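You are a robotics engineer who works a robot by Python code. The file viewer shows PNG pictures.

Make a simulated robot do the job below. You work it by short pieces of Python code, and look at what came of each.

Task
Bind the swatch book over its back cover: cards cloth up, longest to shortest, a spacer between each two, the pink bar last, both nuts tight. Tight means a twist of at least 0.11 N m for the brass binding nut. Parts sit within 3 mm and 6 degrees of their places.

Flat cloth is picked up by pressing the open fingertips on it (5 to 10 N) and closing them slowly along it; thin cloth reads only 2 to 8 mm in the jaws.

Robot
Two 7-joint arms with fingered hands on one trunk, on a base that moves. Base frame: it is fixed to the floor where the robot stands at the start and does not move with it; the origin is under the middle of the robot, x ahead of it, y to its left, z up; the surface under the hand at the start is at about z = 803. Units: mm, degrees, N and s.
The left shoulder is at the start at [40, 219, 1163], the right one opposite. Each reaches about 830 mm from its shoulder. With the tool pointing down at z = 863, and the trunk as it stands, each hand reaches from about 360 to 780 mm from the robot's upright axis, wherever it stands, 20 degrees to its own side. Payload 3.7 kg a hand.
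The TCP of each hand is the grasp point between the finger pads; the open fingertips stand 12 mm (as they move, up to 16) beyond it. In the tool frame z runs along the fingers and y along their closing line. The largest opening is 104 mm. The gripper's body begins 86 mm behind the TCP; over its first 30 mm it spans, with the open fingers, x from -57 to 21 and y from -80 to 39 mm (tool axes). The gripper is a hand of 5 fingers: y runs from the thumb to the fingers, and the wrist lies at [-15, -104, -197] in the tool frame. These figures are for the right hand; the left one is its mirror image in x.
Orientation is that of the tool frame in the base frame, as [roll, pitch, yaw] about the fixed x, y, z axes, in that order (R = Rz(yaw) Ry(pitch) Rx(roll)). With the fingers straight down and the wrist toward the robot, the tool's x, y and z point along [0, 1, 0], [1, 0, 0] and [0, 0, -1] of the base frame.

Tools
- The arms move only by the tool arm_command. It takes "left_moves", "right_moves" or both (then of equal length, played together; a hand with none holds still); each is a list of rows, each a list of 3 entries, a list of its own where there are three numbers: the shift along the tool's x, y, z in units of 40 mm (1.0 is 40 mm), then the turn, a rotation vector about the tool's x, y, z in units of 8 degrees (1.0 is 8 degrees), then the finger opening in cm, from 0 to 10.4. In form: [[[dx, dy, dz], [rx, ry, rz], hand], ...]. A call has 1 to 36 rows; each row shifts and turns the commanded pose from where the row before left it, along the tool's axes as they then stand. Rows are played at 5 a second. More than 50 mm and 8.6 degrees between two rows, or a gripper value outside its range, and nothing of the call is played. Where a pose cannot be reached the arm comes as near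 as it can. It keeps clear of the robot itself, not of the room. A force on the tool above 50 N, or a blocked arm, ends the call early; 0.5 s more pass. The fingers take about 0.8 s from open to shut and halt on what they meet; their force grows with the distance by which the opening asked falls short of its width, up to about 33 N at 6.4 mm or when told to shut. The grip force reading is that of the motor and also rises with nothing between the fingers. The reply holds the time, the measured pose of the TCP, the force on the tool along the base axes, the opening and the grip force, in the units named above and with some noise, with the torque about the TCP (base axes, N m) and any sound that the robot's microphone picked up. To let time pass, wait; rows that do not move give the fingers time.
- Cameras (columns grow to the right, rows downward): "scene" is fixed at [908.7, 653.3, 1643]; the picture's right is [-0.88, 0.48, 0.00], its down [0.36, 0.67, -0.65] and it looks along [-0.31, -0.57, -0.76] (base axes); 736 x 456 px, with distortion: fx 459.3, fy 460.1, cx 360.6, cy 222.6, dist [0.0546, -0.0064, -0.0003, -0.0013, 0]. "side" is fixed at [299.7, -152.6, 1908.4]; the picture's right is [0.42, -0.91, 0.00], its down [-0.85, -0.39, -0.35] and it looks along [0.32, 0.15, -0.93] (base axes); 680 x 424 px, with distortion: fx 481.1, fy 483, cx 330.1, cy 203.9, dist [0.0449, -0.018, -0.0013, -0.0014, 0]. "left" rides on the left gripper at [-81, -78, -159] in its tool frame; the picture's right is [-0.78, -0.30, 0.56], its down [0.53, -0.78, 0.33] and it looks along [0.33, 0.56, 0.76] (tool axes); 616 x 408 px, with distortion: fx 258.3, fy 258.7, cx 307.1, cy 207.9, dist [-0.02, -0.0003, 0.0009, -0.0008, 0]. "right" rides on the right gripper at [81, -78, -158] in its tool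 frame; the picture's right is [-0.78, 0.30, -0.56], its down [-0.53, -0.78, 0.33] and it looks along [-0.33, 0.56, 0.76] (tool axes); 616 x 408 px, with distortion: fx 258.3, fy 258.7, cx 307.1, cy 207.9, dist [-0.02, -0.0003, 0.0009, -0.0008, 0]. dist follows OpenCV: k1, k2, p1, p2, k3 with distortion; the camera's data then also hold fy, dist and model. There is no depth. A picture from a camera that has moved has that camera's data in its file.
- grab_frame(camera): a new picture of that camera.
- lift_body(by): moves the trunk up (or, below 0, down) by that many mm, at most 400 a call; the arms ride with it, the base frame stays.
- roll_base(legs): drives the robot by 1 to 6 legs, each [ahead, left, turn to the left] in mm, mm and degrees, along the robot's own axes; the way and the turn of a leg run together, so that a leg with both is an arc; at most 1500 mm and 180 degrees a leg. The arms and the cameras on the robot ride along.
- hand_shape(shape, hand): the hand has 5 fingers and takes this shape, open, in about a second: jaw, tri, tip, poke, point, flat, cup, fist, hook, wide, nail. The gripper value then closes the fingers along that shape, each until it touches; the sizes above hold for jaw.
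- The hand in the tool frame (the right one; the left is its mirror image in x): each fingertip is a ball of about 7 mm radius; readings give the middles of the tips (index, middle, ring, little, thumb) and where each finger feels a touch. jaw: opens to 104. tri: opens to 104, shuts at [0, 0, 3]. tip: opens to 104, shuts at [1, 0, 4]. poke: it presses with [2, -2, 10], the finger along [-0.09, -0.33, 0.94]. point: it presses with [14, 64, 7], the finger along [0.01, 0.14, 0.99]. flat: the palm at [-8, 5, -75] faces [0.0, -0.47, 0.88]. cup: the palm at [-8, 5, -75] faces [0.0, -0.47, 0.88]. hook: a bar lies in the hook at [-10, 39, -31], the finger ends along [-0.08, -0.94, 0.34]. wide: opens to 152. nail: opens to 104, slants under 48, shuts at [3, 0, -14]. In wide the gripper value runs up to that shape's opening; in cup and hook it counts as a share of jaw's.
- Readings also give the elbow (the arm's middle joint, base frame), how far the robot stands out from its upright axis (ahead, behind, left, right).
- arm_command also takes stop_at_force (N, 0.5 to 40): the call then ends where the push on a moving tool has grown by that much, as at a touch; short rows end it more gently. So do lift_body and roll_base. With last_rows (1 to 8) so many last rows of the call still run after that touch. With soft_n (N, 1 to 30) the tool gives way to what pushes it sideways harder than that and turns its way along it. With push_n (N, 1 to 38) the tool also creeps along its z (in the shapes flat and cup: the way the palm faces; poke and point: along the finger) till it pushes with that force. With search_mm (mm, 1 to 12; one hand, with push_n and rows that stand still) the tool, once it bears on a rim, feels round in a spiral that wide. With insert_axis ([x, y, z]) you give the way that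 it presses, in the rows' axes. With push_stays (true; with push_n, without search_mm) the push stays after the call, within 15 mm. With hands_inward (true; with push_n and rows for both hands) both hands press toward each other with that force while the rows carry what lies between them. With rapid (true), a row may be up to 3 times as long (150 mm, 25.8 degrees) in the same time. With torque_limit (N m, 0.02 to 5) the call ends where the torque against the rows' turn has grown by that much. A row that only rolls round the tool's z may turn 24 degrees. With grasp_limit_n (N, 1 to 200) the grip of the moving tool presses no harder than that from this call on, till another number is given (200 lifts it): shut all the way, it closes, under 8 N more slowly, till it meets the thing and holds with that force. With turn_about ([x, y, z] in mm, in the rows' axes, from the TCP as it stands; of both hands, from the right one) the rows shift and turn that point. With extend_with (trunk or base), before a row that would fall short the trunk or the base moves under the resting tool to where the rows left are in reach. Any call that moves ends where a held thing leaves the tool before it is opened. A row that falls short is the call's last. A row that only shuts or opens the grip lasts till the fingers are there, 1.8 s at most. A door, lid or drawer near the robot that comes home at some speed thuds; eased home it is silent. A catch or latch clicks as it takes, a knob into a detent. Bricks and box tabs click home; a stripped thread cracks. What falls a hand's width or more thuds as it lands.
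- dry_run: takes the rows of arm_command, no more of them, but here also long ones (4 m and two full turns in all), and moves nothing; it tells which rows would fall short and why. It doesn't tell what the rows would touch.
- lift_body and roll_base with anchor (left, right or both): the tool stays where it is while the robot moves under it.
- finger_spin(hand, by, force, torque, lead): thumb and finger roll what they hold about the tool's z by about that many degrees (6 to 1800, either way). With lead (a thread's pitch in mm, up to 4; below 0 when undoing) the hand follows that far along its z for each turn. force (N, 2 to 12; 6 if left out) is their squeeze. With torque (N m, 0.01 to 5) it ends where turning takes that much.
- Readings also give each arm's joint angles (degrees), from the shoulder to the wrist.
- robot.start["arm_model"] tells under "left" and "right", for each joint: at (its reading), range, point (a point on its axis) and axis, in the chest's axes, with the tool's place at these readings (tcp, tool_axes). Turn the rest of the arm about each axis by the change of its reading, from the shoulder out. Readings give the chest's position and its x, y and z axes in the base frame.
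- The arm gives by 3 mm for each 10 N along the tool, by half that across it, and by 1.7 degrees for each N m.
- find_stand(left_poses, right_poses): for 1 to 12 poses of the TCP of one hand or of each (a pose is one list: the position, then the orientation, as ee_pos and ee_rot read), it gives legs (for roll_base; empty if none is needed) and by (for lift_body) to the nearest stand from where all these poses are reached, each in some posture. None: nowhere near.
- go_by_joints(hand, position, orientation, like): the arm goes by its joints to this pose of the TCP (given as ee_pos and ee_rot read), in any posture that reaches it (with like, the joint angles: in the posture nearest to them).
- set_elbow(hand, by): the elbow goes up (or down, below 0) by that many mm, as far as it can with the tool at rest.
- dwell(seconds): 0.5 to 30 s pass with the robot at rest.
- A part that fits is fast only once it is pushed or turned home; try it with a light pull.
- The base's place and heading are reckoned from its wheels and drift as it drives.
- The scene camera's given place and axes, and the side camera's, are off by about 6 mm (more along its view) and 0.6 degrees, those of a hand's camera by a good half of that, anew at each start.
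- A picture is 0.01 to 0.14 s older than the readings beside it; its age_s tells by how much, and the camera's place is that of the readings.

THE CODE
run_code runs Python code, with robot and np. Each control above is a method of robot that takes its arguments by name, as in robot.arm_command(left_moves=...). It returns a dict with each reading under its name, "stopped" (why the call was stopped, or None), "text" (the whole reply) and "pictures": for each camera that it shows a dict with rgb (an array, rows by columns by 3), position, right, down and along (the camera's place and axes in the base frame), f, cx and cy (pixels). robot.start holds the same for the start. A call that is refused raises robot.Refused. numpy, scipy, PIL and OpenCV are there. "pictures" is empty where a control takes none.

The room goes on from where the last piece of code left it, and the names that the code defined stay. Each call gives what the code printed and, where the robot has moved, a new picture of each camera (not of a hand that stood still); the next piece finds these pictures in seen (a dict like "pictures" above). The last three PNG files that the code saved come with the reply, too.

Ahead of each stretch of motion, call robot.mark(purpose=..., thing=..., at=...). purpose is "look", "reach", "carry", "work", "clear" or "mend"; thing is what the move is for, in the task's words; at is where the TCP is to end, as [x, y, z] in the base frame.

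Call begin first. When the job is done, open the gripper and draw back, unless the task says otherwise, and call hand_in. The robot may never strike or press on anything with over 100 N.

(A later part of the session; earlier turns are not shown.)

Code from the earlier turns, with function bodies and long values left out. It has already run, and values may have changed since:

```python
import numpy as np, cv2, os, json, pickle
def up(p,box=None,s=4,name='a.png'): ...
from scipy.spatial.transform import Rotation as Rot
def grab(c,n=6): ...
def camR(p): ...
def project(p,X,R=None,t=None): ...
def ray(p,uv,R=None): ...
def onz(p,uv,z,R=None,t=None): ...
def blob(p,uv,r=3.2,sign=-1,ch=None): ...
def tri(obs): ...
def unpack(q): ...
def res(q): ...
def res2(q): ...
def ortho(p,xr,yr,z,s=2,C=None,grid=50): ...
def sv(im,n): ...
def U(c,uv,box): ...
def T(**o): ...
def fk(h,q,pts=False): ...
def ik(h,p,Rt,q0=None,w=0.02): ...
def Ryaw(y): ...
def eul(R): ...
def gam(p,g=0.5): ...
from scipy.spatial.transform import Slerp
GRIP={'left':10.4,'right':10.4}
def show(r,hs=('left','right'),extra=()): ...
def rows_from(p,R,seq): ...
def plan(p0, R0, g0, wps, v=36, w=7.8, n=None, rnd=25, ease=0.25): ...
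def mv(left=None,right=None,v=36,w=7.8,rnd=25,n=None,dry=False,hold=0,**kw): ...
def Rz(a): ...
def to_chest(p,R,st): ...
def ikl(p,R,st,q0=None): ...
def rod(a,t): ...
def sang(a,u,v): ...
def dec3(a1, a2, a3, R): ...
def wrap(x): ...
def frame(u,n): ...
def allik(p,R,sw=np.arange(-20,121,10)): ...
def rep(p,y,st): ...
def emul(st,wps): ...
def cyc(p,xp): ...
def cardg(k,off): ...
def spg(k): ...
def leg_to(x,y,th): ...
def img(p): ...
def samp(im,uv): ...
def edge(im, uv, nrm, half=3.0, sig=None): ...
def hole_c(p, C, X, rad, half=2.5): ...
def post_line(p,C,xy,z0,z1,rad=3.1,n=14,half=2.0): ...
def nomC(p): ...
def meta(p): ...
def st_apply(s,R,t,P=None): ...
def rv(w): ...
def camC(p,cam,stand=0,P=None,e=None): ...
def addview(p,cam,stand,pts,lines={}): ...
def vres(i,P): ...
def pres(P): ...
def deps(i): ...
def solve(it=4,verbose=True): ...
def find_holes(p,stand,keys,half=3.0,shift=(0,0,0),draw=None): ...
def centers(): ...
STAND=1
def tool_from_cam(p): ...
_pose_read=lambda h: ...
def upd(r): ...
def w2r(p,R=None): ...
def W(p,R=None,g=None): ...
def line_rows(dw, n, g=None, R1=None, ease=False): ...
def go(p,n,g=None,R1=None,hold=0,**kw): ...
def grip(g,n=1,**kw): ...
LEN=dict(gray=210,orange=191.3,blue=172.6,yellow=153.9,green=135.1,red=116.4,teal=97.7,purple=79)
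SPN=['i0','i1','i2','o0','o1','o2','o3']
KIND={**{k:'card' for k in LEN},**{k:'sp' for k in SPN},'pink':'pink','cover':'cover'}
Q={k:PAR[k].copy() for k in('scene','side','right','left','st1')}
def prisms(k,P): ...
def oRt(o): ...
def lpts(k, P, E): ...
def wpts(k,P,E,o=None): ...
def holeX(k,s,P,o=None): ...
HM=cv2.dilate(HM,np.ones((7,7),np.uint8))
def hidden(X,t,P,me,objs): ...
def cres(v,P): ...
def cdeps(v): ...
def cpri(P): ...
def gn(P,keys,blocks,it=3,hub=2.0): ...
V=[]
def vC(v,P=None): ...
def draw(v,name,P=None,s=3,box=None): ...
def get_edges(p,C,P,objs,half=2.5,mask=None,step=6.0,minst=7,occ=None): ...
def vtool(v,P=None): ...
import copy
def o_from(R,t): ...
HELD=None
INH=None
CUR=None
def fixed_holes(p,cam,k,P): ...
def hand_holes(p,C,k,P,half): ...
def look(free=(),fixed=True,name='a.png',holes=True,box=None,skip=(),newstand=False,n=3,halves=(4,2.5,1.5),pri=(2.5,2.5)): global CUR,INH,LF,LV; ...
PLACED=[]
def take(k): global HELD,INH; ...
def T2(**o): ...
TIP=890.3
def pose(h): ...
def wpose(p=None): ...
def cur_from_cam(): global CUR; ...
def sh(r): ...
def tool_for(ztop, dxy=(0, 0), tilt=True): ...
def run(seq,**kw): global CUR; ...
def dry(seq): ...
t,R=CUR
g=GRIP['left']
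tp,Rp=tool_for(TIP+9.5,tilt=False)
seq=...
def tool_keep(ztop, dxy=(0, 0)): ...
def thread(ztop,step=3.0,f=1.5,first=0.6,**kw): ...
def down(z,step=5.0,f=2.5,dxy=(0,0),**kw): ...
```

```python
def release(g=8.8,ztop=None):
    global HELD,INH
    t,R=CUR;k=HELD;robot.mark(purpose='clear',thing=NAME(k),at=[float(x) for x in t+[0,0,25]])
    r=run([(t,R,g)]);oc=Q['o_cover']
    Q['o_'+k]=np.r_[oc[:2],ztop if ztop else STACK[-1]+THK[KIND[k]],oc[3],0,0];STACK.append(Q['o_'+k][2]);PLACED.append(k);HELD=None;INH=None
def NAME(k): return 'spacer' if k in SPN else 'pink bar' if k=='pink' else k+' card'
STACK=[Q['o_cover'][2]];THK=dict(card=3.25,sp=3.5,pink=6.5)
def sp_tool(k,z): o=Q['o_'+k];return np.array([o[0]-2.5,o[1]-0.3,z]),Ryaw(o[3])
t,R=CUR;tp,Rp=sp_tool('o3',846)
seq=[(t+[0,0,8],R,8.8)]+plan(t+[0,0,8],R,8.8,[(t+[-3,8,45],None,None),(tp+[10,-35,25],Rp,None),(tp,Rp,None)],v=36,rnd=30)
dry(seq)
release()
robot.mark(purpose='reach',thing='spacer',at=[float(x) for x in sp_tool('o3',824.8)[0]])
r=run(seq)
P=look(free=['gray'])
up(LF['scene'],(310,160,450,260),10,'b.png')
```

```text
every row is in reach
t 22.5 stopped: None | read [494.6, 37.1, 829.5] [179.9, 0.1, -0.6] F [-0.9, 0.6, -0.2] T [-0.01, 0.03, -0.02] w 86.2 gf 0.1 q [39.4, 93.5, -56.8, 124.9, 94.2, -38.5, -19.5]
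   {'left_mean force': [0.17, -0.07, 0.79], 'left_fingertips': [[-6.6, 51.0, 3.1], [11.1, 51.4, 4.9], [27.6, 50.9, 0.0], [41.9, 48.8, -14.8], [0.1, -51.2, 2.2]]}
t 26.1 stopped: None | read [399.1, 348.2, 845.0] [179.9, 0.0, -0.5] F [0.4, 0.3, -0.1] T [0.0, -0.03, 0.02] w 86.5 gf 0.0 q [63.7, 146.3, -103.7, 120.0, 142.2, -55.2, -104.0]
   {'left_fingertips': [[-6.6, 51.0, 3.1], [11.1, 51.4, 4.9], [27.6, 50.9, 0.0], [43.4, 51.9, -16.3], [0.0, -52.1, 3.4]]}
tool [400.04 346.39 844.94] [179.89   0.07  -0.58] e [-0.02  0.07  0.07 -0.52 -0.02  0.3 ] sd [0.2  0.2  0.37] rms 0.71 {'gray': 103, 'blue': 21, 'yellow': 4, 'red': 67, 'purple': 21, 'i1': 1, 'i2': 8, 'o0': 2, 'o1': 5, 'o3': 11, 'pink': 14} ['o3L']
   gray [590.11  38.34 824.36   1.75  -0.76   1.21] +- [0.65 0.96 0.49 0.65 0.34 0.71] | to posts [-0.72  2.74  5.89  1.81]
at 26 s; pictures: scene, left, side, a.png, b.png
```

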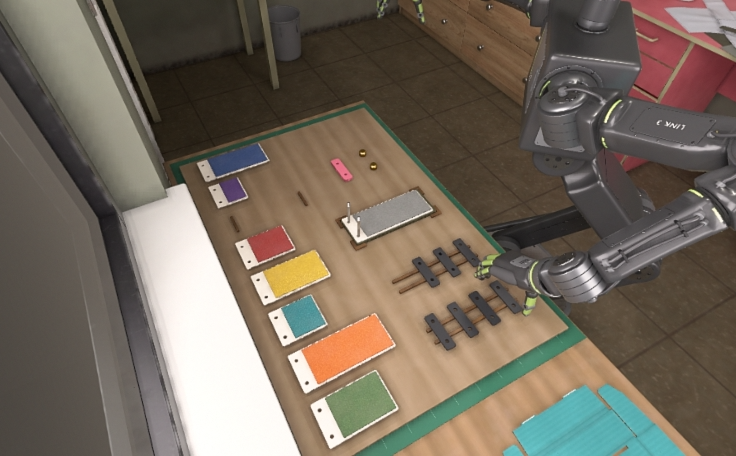

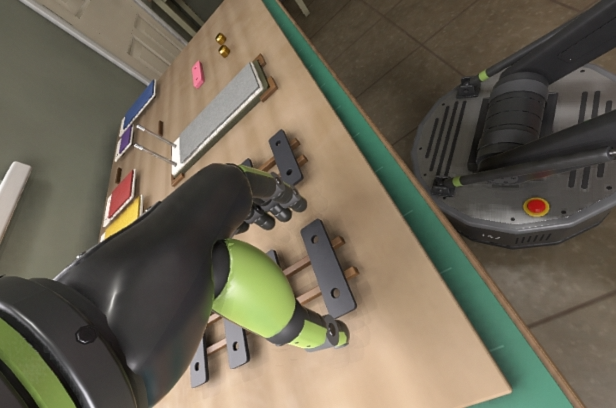

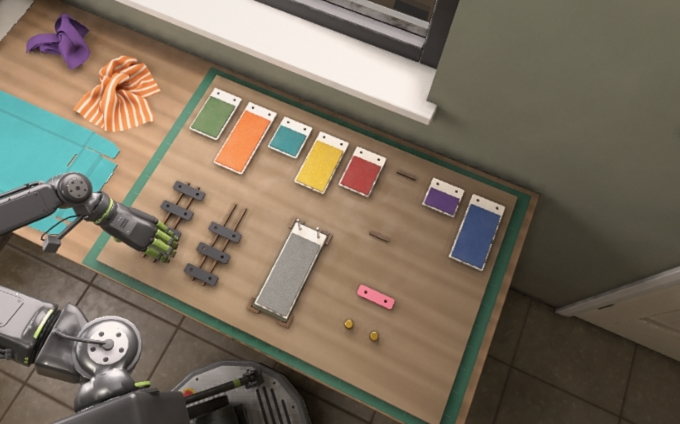

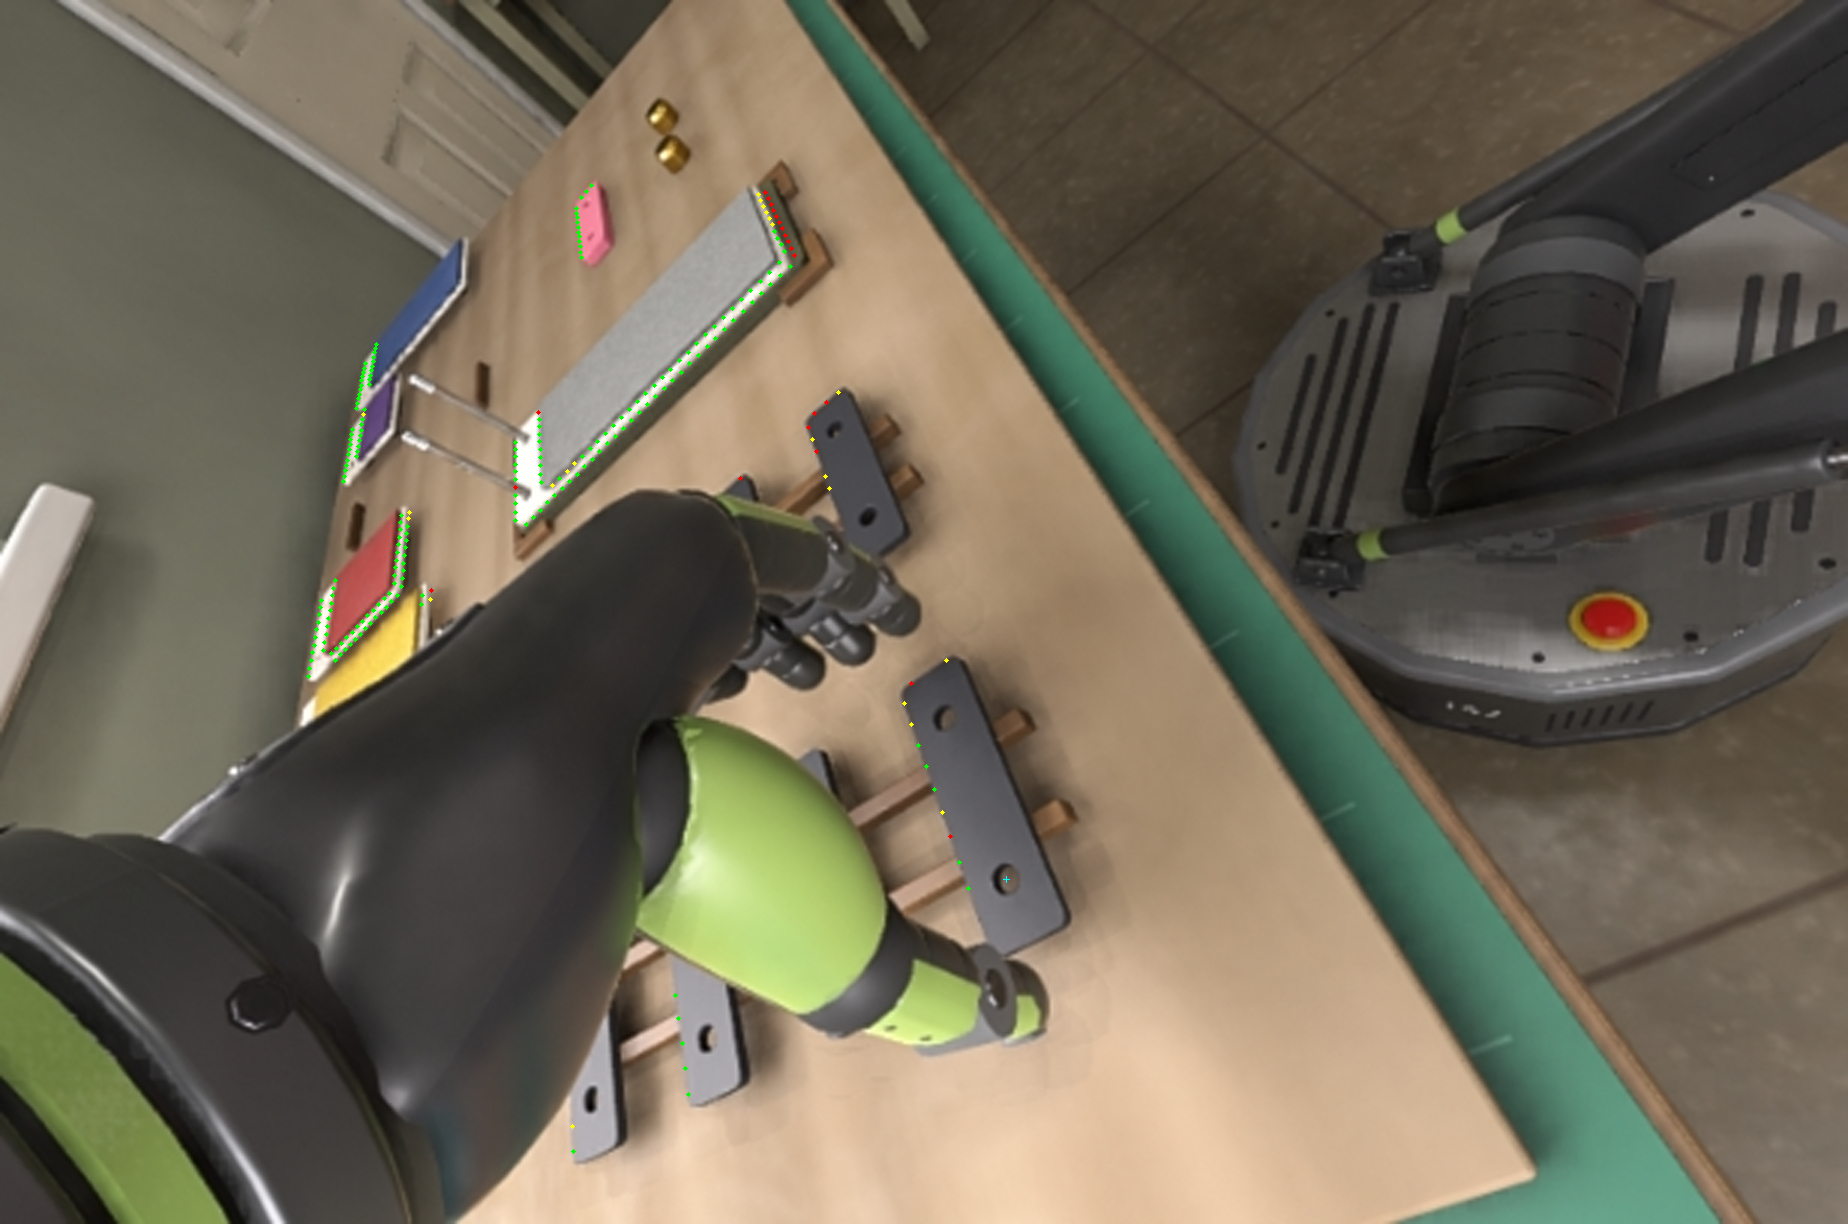

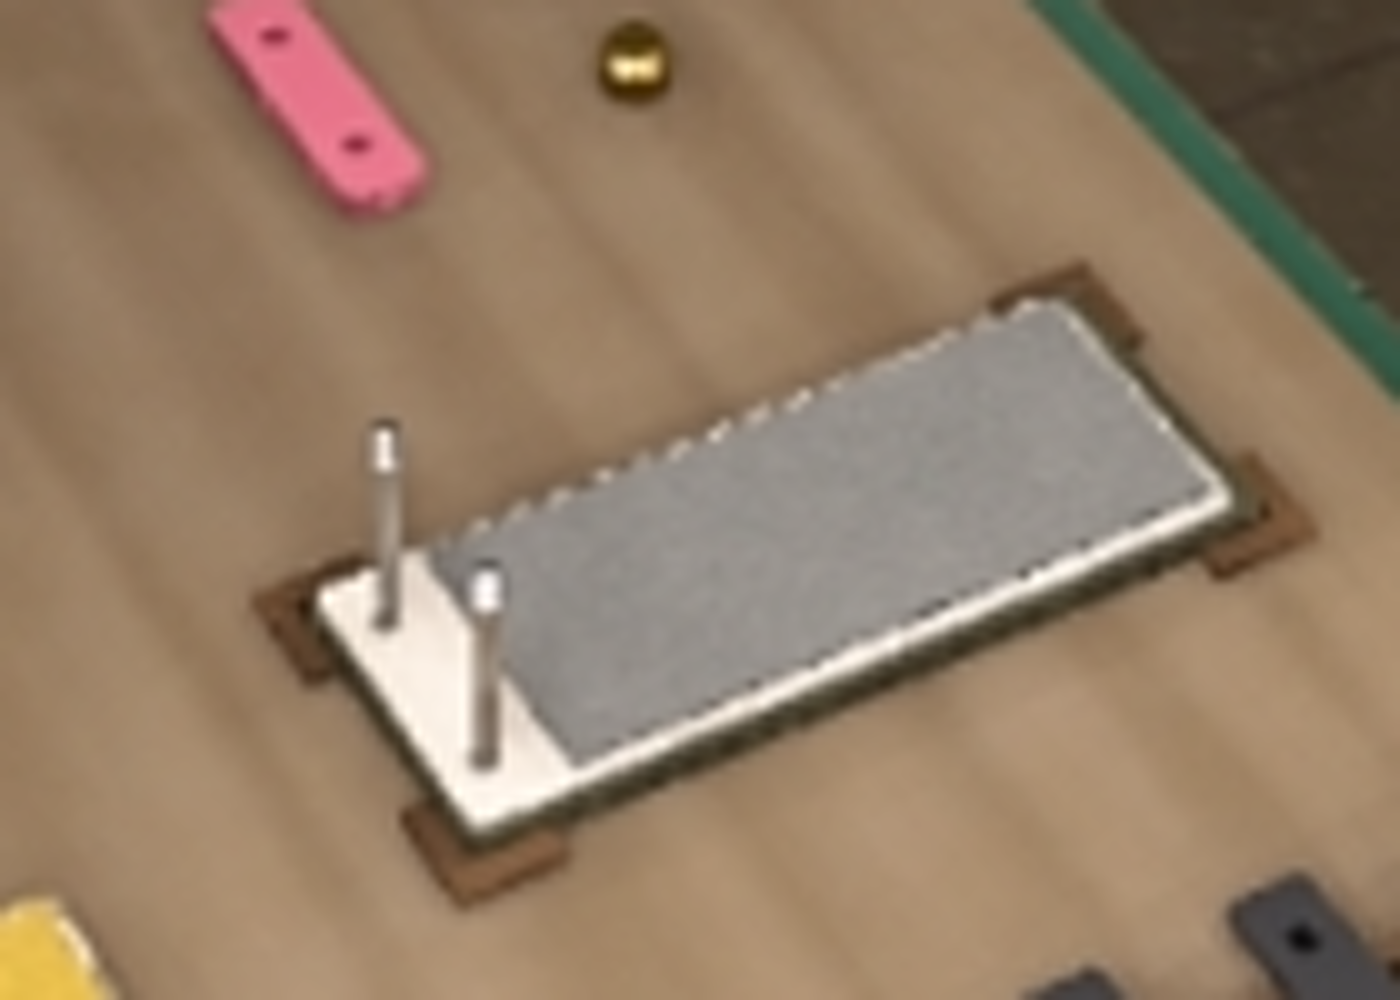

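```python
_ge_old=get_edges
def get_edges(p,C,P,objs,half=2.5,mask=None,step=6.0,minst=7,occ=None):
    occ=occ or objs;out=_ge_old(p,C,P,[k for k in objs if KIND[k]!='sp'],half,mask,step,minst,occ);im=img(p);H_,W_=im.shape[:2]
    for k in objs:
        if KIND[k]!='sp' or (k in PLACED and k!=PLACED[-1]): continue
        R,o=oRt(P['o_'+k]);tl=(C[1]-o)@R;x0,x1,hw,z0,z1=prisms(k,P)[0];EE=[];UU=[];NN=[]
        a=np.linspace(4/22,18/22,5);b=np.linspace(-.9,.9,16)
        for E,vis,d,ow in ((np.c_[0*a,a,0*a+1],tl[1]>hw,(0,.002,0,0),(0,0,.01,0)),(np.c_[0*a,a,0*a-1],tl[1]<-hw,(0,.002,0,0),(0,0,-.01,0)),(np.c_[0*b,0*b,b],tl[0]<x0,(0,0,.002,0),(0,-.01,0,0)),(np.c_[0*b,0*b+1,b],tl[0]>x1,(0,0,.002,0),(0,.01,0,0))):
            E=np.c_[E,np.full(len(E),0. if vis else 1.)];X=wpts(k,P,E);Xc=(X-C[1])@C[0]
            ok=(Xc[:,2]>40)&(np.hypot(Xc[:,0],Xc[:,1])<1.6*Xc[:,2])
            if not ok.any(): continue
            uv=project(p,X,*C);tg=project(p,wpts(k,P,E+d),*C)-uv;tg/=np.linalg.norm(tg,axis=1,keepdims=True);n=np.c_[-tg[:,1],tg[:,0]]
            n*=np.sign(((project(p,wpts(k,P,E+ow),*C)-uv)*n).sum(1))[:,None]
            ok&=(uv[:,0]>5)&(uv[:,0]<W_-6)&(uv[:,1]>5)&(uv[:,1]<H_-6)&~hidden(X,C[1],P,(k,0),occ)
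            if mask is not None: ok[ok]&=mask[np.round(uv[ok,1]).astype(int),np.round(uv[ok,0]).astype(int)]==0
            if ok.sum()==0: continue
            off,st=edge(im,uv[ok],n[ok],half);e=uv[ok]+n[ok]*off[:,None]
            ins=samp(im,e-1.6*n[ok]).mean(1);ous=samp(im,e+1.6*n[ok]).mean(1);ins2=samp(im,e-4.5*n[ok]).mean(1)
            g=(st>12)&(np.abs(off)<half+.5)&(ous-ins>28)&(ins2<ins+45)
            EE.append(E[ok][g]);UU.append(e[g]);NN.append(n[ok][g])
        if EE and sum(map(len,EE)): out[k]=(np.vstack(EE),np.vstack(UU),np.vstack(NN))
    return out
oc=Q['o_cover'];Q['o_gray']=np.r_[oc[:2],823.3,oc[3],0,0];STACK[-1]=823.3
P=look(skip=['gray'],box=(160,110,420,408))
# spacer shape from this view and the earlier near one
v2=dict(V[5]);v2['edges']=get_edges(v2['full'],vC(v2),Q,['i0','i1','i2'],1.5,HM)
LV['edges']={k:e for k,e in LV['edges'].items() if k!='gray'}
P2=copy.deepcopy(Q);print(gn(P2,['s_sp','e','e5'],[(lambda P:cres(LV,P),None,True),(lambda P:cres(v2,P),None,True)],3)[:2],P2['s_sp'].round(2))
sv(np.hstack([ortho(LF['side'],(370,630),(-25,95),823.3,4,camC(LF['side'],'side',0,Q),20),ortho(LF['scene'],(370,630),(-25,95),823.3,4,camC(LF['scene'],'scene',0,Q),20)]),'b.png')
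```

```text
tool [400.23 346.28 844.15] [179.87  -0.01  -0.62] e [-0.05 -0.01  0.04 -0.52 -0.01 -0.65] sd [0.18 0.17 0.29] rms 0.43 {'blue': 21, 'yellow': 4, 'red': 67, 'purple': 21, 'pink': 14, 'i1': 2, 'i2': 16, 'o0': 3, 'o1': 4, 'o3': 22} ['o3L']
(np.float64(38.161566190769875), 228) [11.   11.11 40.03  3.41]
at 26 s; pictures: a.png, b.png
```

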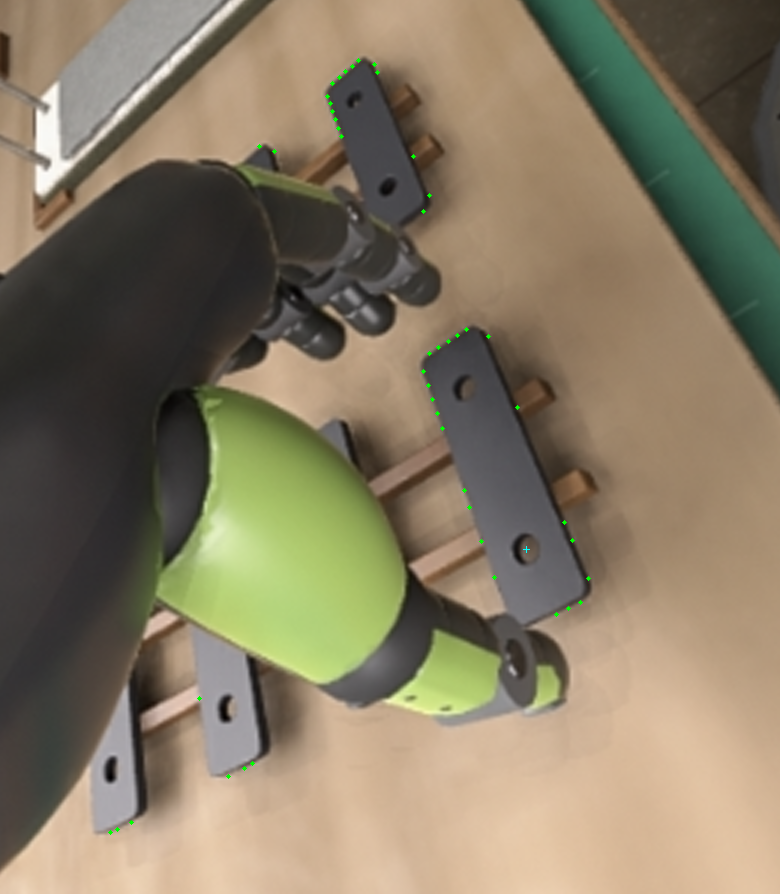

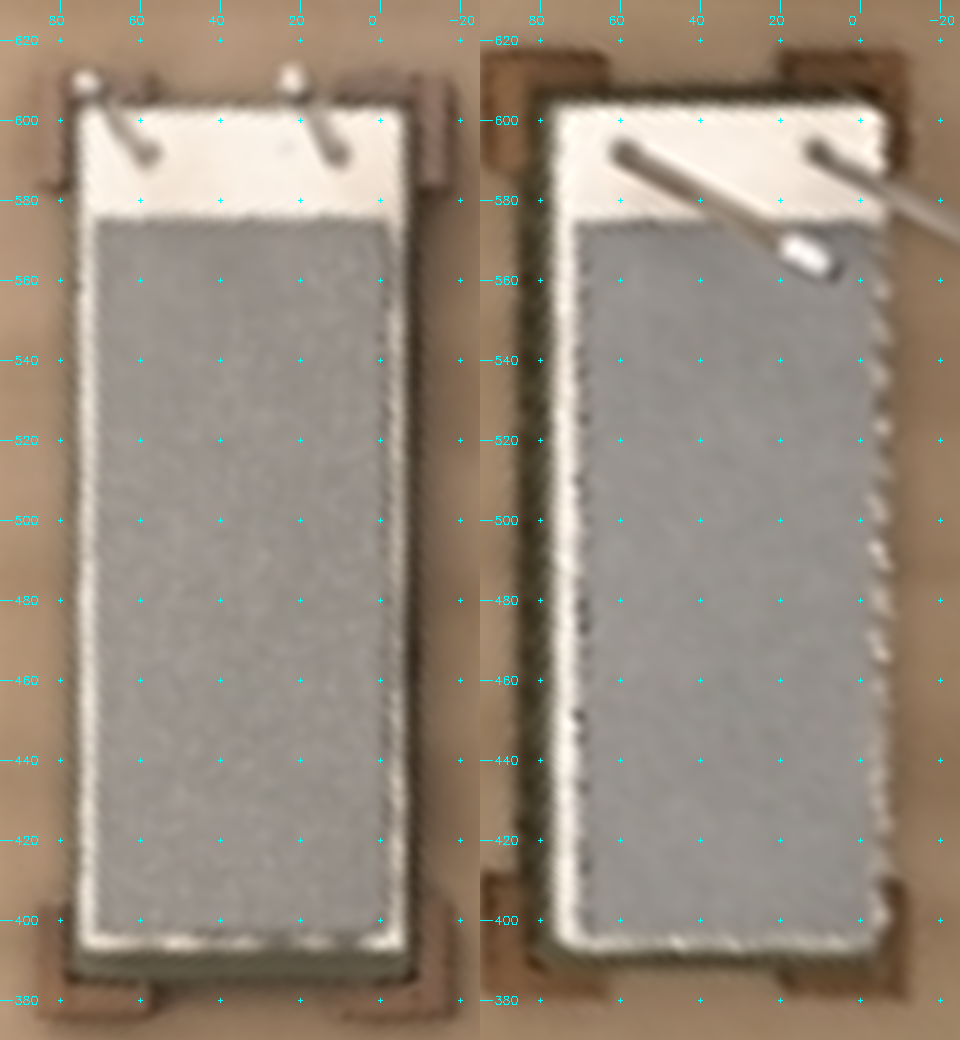

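```python
Q['s_sp'][:]=[11,11,40,3.4]
def descend_to(tp,Rp,g=None,step=5.0,f=4):
    t,R=CUR;g=g or GRIP['left'];n=max(int(np.ceil((t[2]-tp[2])/step)),3);sl=Slerp([0,1],Rot.from_matrix([R,Rp]));seq=[]
    for i in range(1,n+1):
        u=min(1,i/2);seq.append((np.r_[t[:2]+(tp[:2]-t[:2])*u,t[2]+(tp[2]-t[2])*i/n],sl(u).as_matrix(),g))
    return seq
seq=descend_to(*sp_tool('o3',824.8));dry(seq)
r=run(seq,stop_at_force=4)
P=look(skip=['gray'],name=None)
if r['stopped'] is None and np.linalg.norm(CUR[0][:2]-sp_tool('o3',0)[0][:2])<1.3:
    r=run([(*CUR,7.4)]*2,grasp_limit_n=10)
    P=look(free=['o3'],skip=['gray'],box=(220,140,420,380))
```

```text
every row is in reach
t 27.3 stopped: None | read [397.7, 348.1, 826.6] [179.8, -0.1, -0.1] F [0.3, 0.6, -0.3] T [0.02, 0.0, 0.02] w 86.5 gf 0.1 q [65.3, 144.8, -107.4, 119.5, 140.7, -52.7, -104.6]
   {'left_fingertips': [[-6.6, 51.0, 3.1], [11.1, 51.4, 4.9], [27.6, 50.9, 0.0], [43.4, 51.9, -16.3], [0.0, -52.1, 3.4]]}
tool [398.91 346.02 825.29] [179.85  -0.    -0.11] e [-0.05  0.01  0.03 -0.01  0.67 -0.32] sd [0.18 0.16 0.27] rms 0.42 {'blue': 21, 'yellow': 14, 'red': 71, 'purple': 21, 'pink': 14, 'i1': 8, 'i2': 18, 'o0': 4, 'o1': 5, 'o2': 1, 'o3': 8} ['o3L']
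t 28.6 stopped: None | read [397.6, 347.9, 826.9] [179.8, -0.1, 0.0] F [-0.5, 0.6, -0.7] T [0.02, -0.01, -0.04] w 75.3 gf 7.9 q [65.3, 144.8, -107.3, 119.5, 140.7, -52.7, -104.5]
   {'left_mean force': [0.11, -0.09, -0.05], 'left_fingertips': [[-6.4, 46.1, 3.9], [10.6, 45.4, 4.1], [27.9, 40.7, -0.5], [42.1, 38.5, -10.7], [-0.5, -43.6, 3.0]], 'left_touch': [[-6.0, 41.1, 4.0], [9.0, 41.0, 3.4], None, None, [0.2, -39.5, 2.6]]}
tool [398.58 345.74 825.49] [179.85  -0.02  -0.05] e [-0.05 -0.    0.08 -0.36  0.49 -0.43] sd [0.27 0.26 0.27] rms 0.4 {'blue': 21, 'yellow': 15, 'red': 71, 'purple': 21, 'pink': 14, 'i1': 8, 'i2': 18, 'o0': 4, 'o1': 4, 'o2': 1, 'o3': 7} ['o3L']
   o3 [400.04 344.66 824.15  -0.75  -0.13   0.49] +- [0.99 0.7  1.84 1.23 1.91 2.13] | to posts [-190.79  309.06    5.68   -0.7 ]
at 29 s; pictures: scene, left, side, a.png
```

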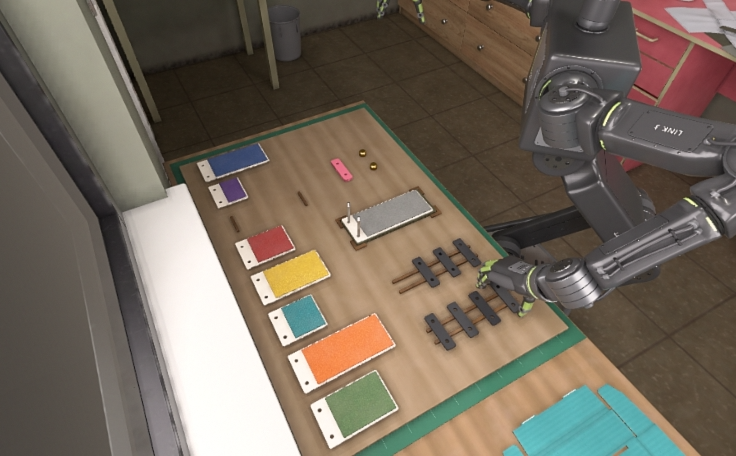

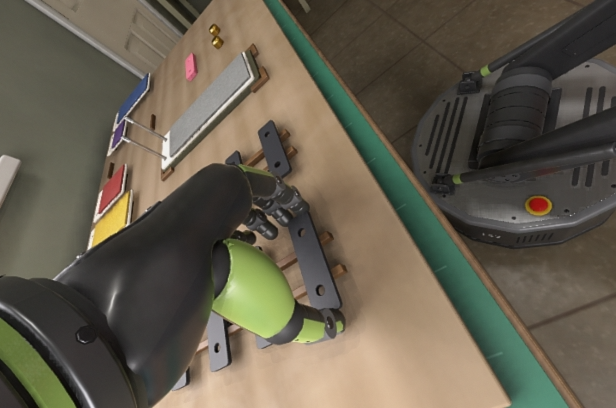

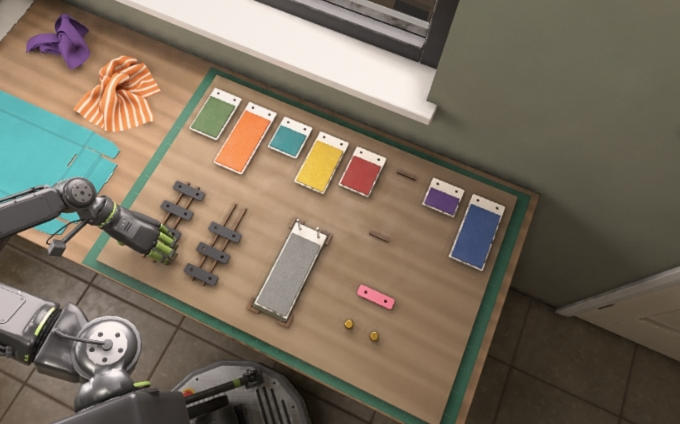

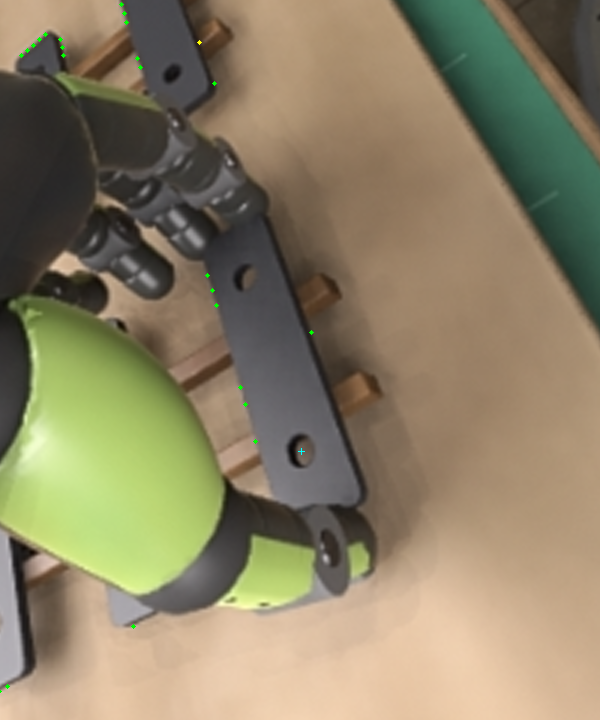

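```python
def carry_seq(clear=5.0,zc=918):
    t,R=CUR;g=GRIP['left'];tp,Rp=tool_keep(TIP+clear+THK[KIND[HELD]]);d=tp[:2]-t[:2];L=np.linalg.norm(d);u=d/L
    seq=[(t+[0,0,4],R,g),(t+[0,0,13],R,g)]
    wp=[(np.r_[t[:2]+u*12,t[2]+50],None,None)]
    if L>190: wp.append((np.r_[tp[:2]-u*min(140,L-60),zc],Rp,None))
    else: wp=[(np.r_[t[:2]+u*8,zc-6],None,None)]
    wp+=[(np.r_[tp[:2]-u*12,zc],Rp,None),(tp,Rp,None)]
    return seq+plan(seq[-1][0],R,g,wp,v=34,rnd=28)
take('o3');seq=carry_seq();print([tuple(s_[0].round().astype(int).tolist()) for s_ in seq]);dry(seq)
robot.mark(purpose='carry',thing='spacer',at=[588.5,35.6,830.])
r=run(seq)
P=look(box=(160,110,520,408))
up(LF['scene'],(310,160,450,260),10,'b.png')
```

```text
in hand [1.46 1.07 1.34]
[(399, 346, 829), (399, 346, 838), (401, 341, 855), (410, 327, 875), (427, 300, 884), (443, 274, 890), (459, 247, 896), (476, 221, 903), (492, 194, 909), (508, 168, 915), (525, 141, 918), (542, 114, 918), (558, 87, 918), (577, 57, 917), (586, 42, 909), (589, 37, 900)]
every row is in reach
t 32.9 stopped: None | read [589.2, 38.4, 899.4] [179.9, 0.0, 0.9] F [0.0, 0.6, 0.0] T [0.0, -0.04, 0.01] w 76.2 gf 9.8 q [32.5, 86.0, -30.2, 105.6, 105.5, -60.4, -31.2]
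   {'left_fingertips': [[-6.4, 46.1, 3.9], [11.7, 45.6, 4.0], [27.9, 40.7, -0.5], [41.5, 41.6, -11.6], [-1.3, -44.4, 3.0]], 'left_touch': [[-5.6, 40.9, 4.1], [9.4, 40.8, 4.0], None, None, [-1.3, -40.0, 2.6]]}
tool [589.13  37.13 899.01] [179.94  -0.19   0.82] e [ 0.01 -0.15  0.02 -1.09 -0.16  0.65] sd [0.21 0.12 0.13] rms 0.54 {'gray': 81, 'blue': 71, 'yellow': 23, 'red': 11, 'pink': 25, 'cover': 9, 'o3': 28} ['pinkL']
   o3 [591.12  36.16 896.64   0.55  -0.04   0.57] +- [0.83 2.5  1.7  0.92 1.79 1.79] | to posts [ 0.29  0.56 78.17  0.61]
   in hand [1.97 1.   2.37] [-0.27  0.14  0.63]
at 33 s; pictures: scene, left, side, a.png, b.png
```

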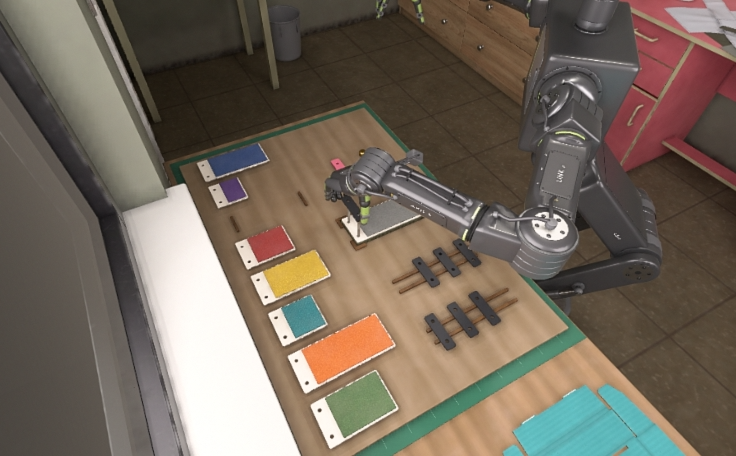

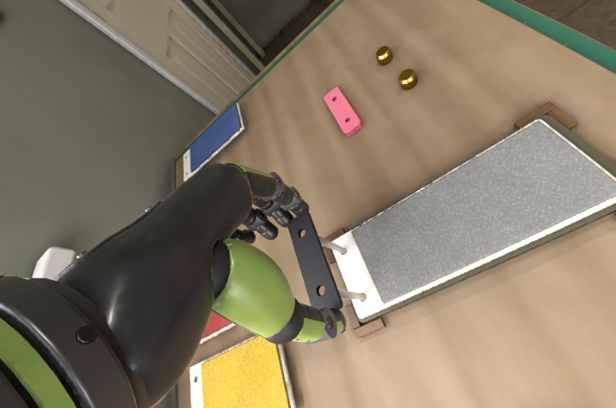

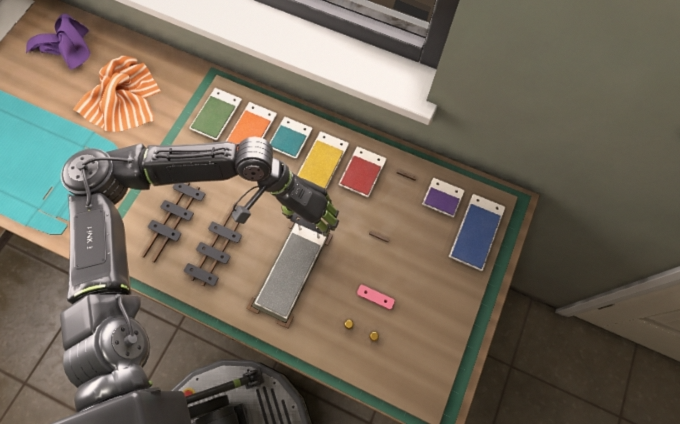

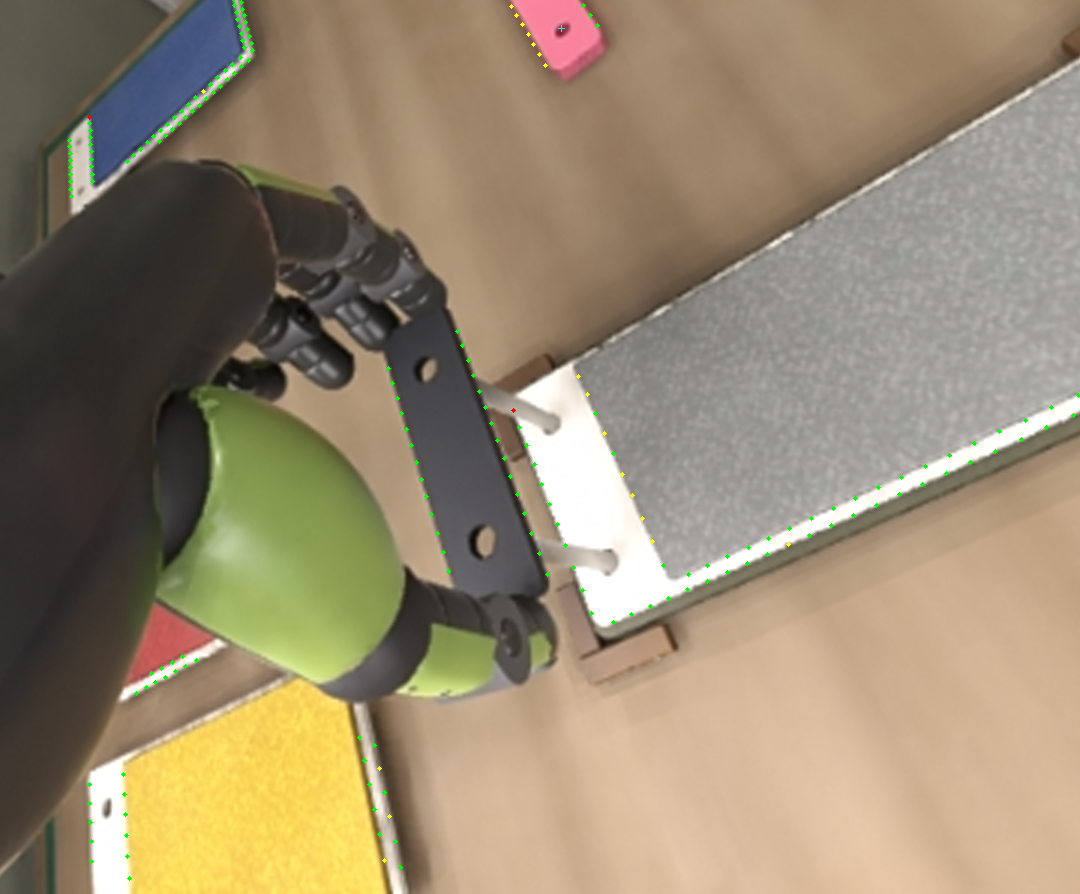

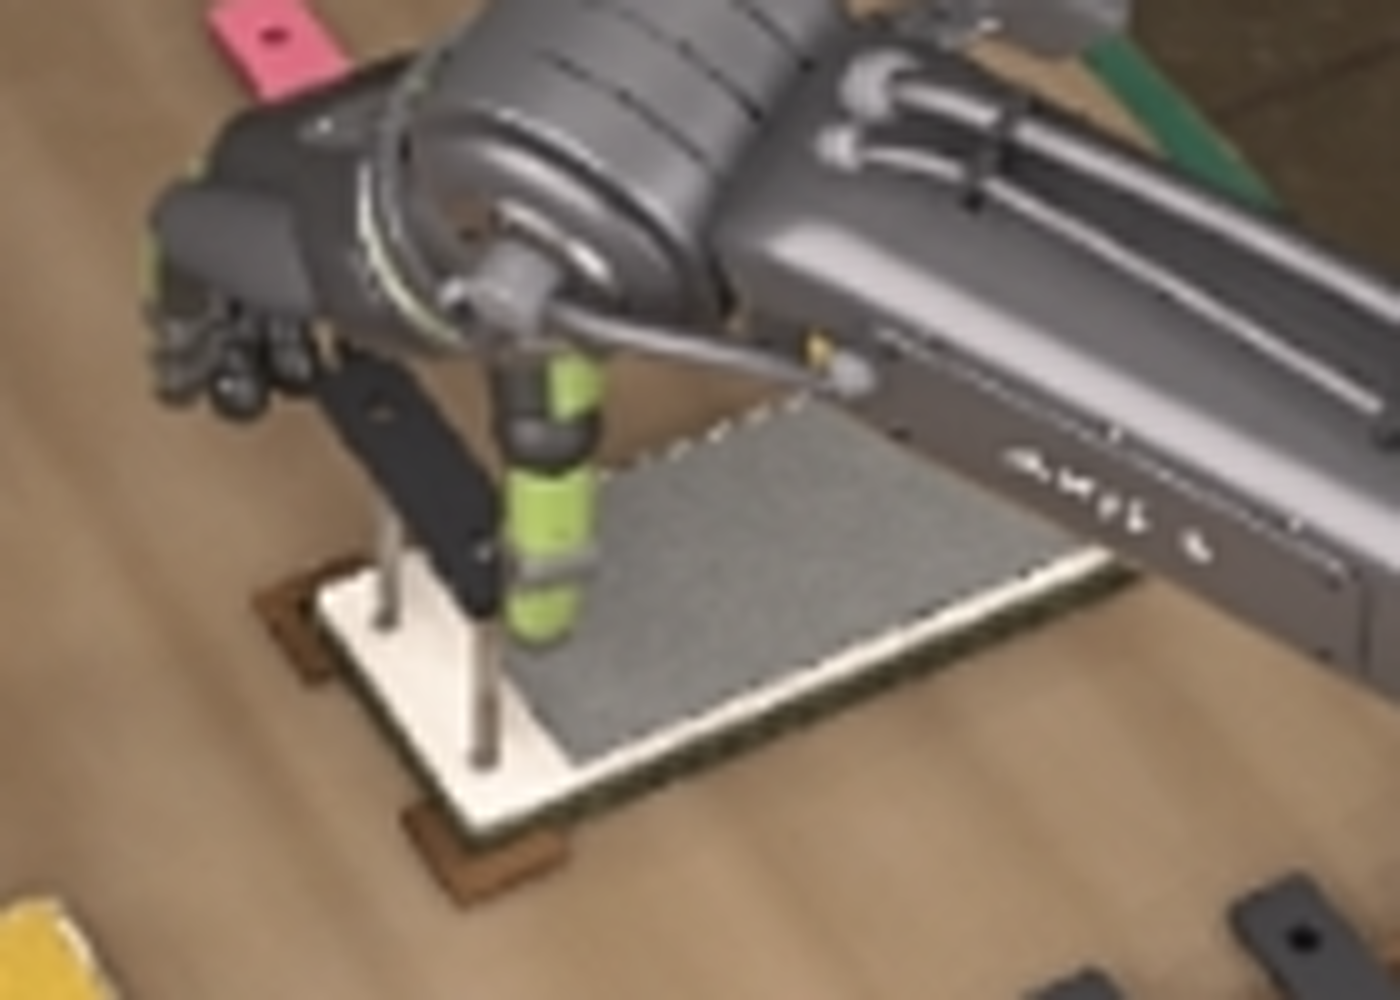

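```python
_ge2=get_edges
def get_edges(p,C,P,objs,half=2.5,mask=None,step=6.0,minst=7,occ=None):
    out=_ge2(p,C,P,objs,half,mask,step,minst,occ);im=img(p);H_,W_=im.shape[:2]
    for k in objs:
        if KIND[k]!='sp' or k in PLACED: continue
        R,o=oRt(P['o_'+k]);tl=(C[1]-o)@R
        if np.linalg.norm(tl)>300: continue
        x0,x1,hw,z0,z1=prisms(k,P)[0];a=np.linspace(0,2*np.pi,20,endpoint=False);d=np.c_[np.cos(a),np.sin(a)]
        for sy in(1,-1):
            c=np.array([0,sy*P['hs'][0]/2]);v=tl[:2]-c;cs=d@v/np.linalg.norm(v);sft=np.linalg.norm(v)/tl[2]*(z1-z0)
            def mk(r): L=c+r*d;return np.c_[0*a,(L[:,0]-x0)/(x1-x0),L[:,1]/hw,(cs>0)*1.]
            E=mk(4.0);X=wpts(k,P,E);Xc=(X-C[1])@C[0]
            if Xc[:,2].min()<40: continue
            uv=project(p,X,*C);tg=project(p,wpts(k,P,E+np.c_[0*a,-d[:,1]*.05/22,d[:,0]*.05/40,0*a]),*C)-uv;tg/=np.linalg.norm(tg,axis=1,keepdims=True);n=np.c_[-tg[:,1],tg[:,0]]
            n*=np.sign(((project(p,wpts(k,P,mk(3.9)),*C)-uv)*n).sum(1))[:,None]
            ok=(np.abs(cs)>sft/8+0.15)&(uv[:,0]>5)&(uv[:,0]<W_-6)&(uv[:,1]>5)&(uv[:,1]<H_-6)&~hidden(X,C[1],P,(k,0),occ or objs)
            if mask is not None: ok[ok]&=mask[np.round(uv[ok,1]).astype(int),np.round(uv[ok,0]).astype(int)]==0
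            if ok.sum()==0: continue
            off,st=edge(im,uv[ok],n[ok],min(half,2.5));e=uv[ok]+n[ok]*off[:,None]
            g=(st>10)&(samp(im,e+1.4*n[ok]).mean(1)-samp(im,e-1.4*n[ok]).mean(1)>22)
            new=(E[ok][g],e[g],n[ok][g])
            if g.any(): out[k]=tuple(np.vstack([x,y]) for x,y in zip(out[k],new)) if k in out else new
    return out
O_GRAY0=np.array([836.34,-117.34,823.42,-0.02,0,0])
def with0(v):
    def f(P): P_=dict(P);P_['o_gray']=O_GRAY0;return cres(v,P_)
    return f
P2=copy.deepcopy(Q);vv=dict(LV);vv['edges']={k:e for k,e in LV['edges'].items() if k!='o3'};vv['pts']={}
def cardonly(v): w=dict(v);w['edges']={k:e for k,e in v['edges'].items() if k!='o3'};w['pts']={k:e for k,e in v['pts'].items() if k[:2]!='o3'};return w
vs=dict(V[0]);Pq=dict(Q);Pq['o_gray']=O_GRAY0;vs['edges']=get_edges(vs['full'],vC(vs),Pq,list(LEN),1.2);vs['es']=0.6
print(gn(P2,['s_card','e','o_gray'],[(lambda P:cres(vv,P),None,True)]+[(with0(cardonly(v)),None,True) for v in(V[2],V[6],V[7],vs)]+[(lambda P:(P['o_gray']-np.r_[oc[:2],823.3,oc[3],0,0])/[.4,.4,2,.5,.05,.05],None,False)],4),P2['s_card'].round(2),P2['o_gray'].round(2))
Q['s_card'][:]=P2['s_card'];Q['o_gray'][:]=P2['o_gray']
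P=look(box=(260,180,400,350))
```

```text
(np.float64(310.5196179923553), 1435, {'s_card': array([0.08065299, 0.03530677, 0.09008465, 0.12239123, 0.03144859, 0.06458122, 0.1684362 , 0.09474125, 0.01627492]), 'e': array([0.03294424, 0.04620263, 0.03430343, 0.31474146, 0.31201343, 0.15372328]), 'o_gray': array([0.16042791, 0.20737107, 0.39210357, 0.05585553, 0.04958995, 0.04987888])}) [ 11.15  39.93   3.16 -16.24  36.79   2.97   3.19 209.45  19.11] [591.13  35.62 824.44  -0.03  -0.    -0.  ]
tool [589.62  36.94 899.23] [179.94  -0.05   0.79] e [ 0.01 -0.02 -0.   -0.19 -0.31  1.07] sd [0.2  0.11 0.12] rms 0.56 {'gray': 88, 'blue': 71, 'yellow': 23, 'red': 12, 'pink': 25, 'cover': 9, 'o3': 54} ['pinkL']
   o3 [590.15  36.66 899.99   1.82   4.11   2.7 ] +- [0.6  0.51 1.18 0.53 1.   0.81] | to posts [-0.68  1.07 81.52  1.88]
   in hand [ 0.52  0.29 -0.76] [1.03 4.17 2.77]
at 33 s; pictures: a.png
```

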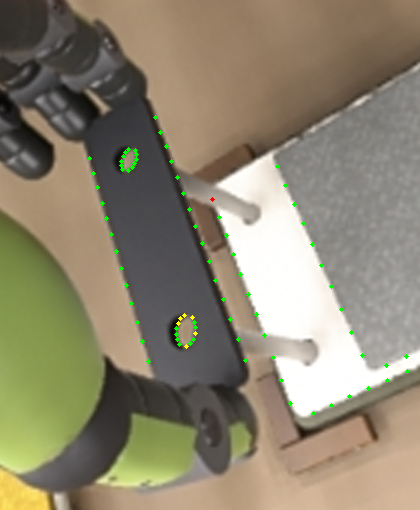

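```python
def look(free=(),fixed=True,name='a.png',holes=True,box=None,skip=(),newstand=False,n=3,halves=(4,2.5,1.5),pri=None,quiet=False):
    global CUR,INH,LV,LF
    p=grab('left',n);m_=meta(p);m_['_R']=camR(p);P=copy.deepcopy(Q);P['e']=np.zeros(6)
    v=dict(p=m_,full=p,cam='left',stand=STAND,pts={},lines={},edges={},e='e');free=list(free)+([HELD] if HELD else [])
    if HELD:
        t,R=vtool(v,P);P['o_'+HELD]=o_from(R@INH[0],t+R@INH[1])
    o0={k:P['o_'+k].copy() for k in free};keys=['e']+['o_'+k for k in free]+(['st%d'%STAND] if newstand else []);FV=[]
    F={c:grab(c,2) for c in('scene','side')};LF=F
    def pr(P):
        r=[np.zeros(1)]
        for k in free:
            if k==HELD:
                t,R=vtool(v,P);d=P['o_'+k]-o_from(R@INH0[0],t+R@INH0[1])
                if KIND[k]=='card':
                    d[2]+=np.radians(d[4])*INH0[1][0];sg=[2,2,.7,2,3,.6]
                else: sg=[2,2,.35,2,1.0,.35]
            else:
                d=P['o_'+k]-o0[k];sg=[.5,.5,2,.7,.05,.05] if k in PLACED else [2,2,.15,2,.1,.1]
            r.append(d/np.array(pri or sg))
        return np.concatenate(r)
    objs=[k for k in KIND if k not in skip and k!='cover' and not(k in PLACED and KIND[k]=='card' and np.linalg.norm(CUR[0][:2]-[540,35])>200)]
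    for half in halves:
        C=vC(v,P);v['edges']=get_edges(p,C,P,objs,half,HM,occ=list(KIND));v['pts']={}
        if holes:
            for k in objs:
                if KIND[k]!='sp' and k not in PLACED: v['pts'].update(hand_holes(p,C,k,P,min(half,2.5)))
        FV=[]
        if fixed and half<3:
            for c in F:
                pts={}
                for k in free:
                    if KIND[k]=='card' and k not in PLACED: pts.update(fixed_holes(F[c],c,k,P))
                if pts: FV.append(dict(p=F[c],full=F[c],cam=c,stand=0,pts=pts,lines={},edges={},e=None))
        cost,nn,sd=gn(P,keys,[(lambda P,v=w:cres(v,P),None,True) for w in [v]+FV]+[(pr,None,False)],3)
    CUR=vtool(v,P);LV=v
    if newstand: Q['st%d'%STAND][:]=P['st%d'%STAND];print('stand',P['st%d'%STAND].round(2))
    print('tool',CUR[0].round(2),eul(CUR[1]).round(2),'e',P['e'].round(2),'sd',sd['e'][3:].round(2),'rms',round(np.sqrt(cost/nn),2),sum(len(E[0]) for E in v['edges'].values()),list(v['pts']))
    for w in FV: print('  ',w['cam'],list(w['pts']),(cres(w,P)*0.15).round(2))
    for k in free:
        Q['o_'+k]=P['o_'+k].copy();print('  ',k,Q['o_'+k].round(2),'+-',sd['o_'+k].round(2),'n',len(v['edges'].get(k,[[]])[0]),'| to posts',(Q['o_'+k]-Q['o_cover'])[[0,1,3]].round(2))
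    if HELD:
        R,t=oRt(Q['o_'+HELD]);INH=(CUR[1].T@R,CUR[1].T@(t-CUR[0]));print('   in hand',INH[1].round(2),o_from(Ryaw(0)@INH[0],np.zeros(3))[3:].round(2))
    if name: draw(v,name,P,s=3,box=box)
    Q['e']=P['e'];return P
def take(k):
    global HELD,INH,INH0
    HELD=k;R,t=oRt(Q['o_'+k]);INH=INH0=(CUR[1].T@R,CUR[1].T@(t-CUR[0]));print('in hand',INH[1].round(2))
INH=INH0=(Ryaw(0).T@Rz(-0.3),np.array([1.6,1.0,1.5]))
STACK[-1]=Q['o_gray'][2]
P=look(box=(260,180,400,350))
C=vC(LV,P)
for s_ in 'LR': print(post_line(LV['full'],C,holeX('cover',s_,Q)[:2],830,850,rad=2.85,half=1.5),holeX('cover',s_,Q)[:2])
```

```text
tool [589.57  36.99 899.48] [179.96  -0.02   0.8 ] e [ 0.03  0.02  0.   -0.15 -0.32  1.39] sd [0.2  0.12 0.17] rms 0.6 273 ['pinkL']
   o3 [591.2   35.83 897.92   0.37   1.7    0.26] +- [0.2  0.2  0.35 0.25 0.66 0.31] n 54 | to posts [0.37 0.24 0.43]
   in hand [1.61 1.18 1.56] [-0.43  1.72  0.31]
(array([355.04943391, 295.47644583]), array([590.88745719,  59.67587737]), np.float64(5.509489242329211), (np.float64(0.3626631546997712), np.float64(0.14184420407641338))) [590.85387118  59.62121394]
(array([335.9942597 , 247.14546395]), array([590.76893438,  11.5396296 ]), np.float64(5.6333912844925), (np.float64(0.5336260014714042), np.float64(0.09759097523344605))) [590.80484114  11.56988086]
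at 33 s; pictures: a.png
```

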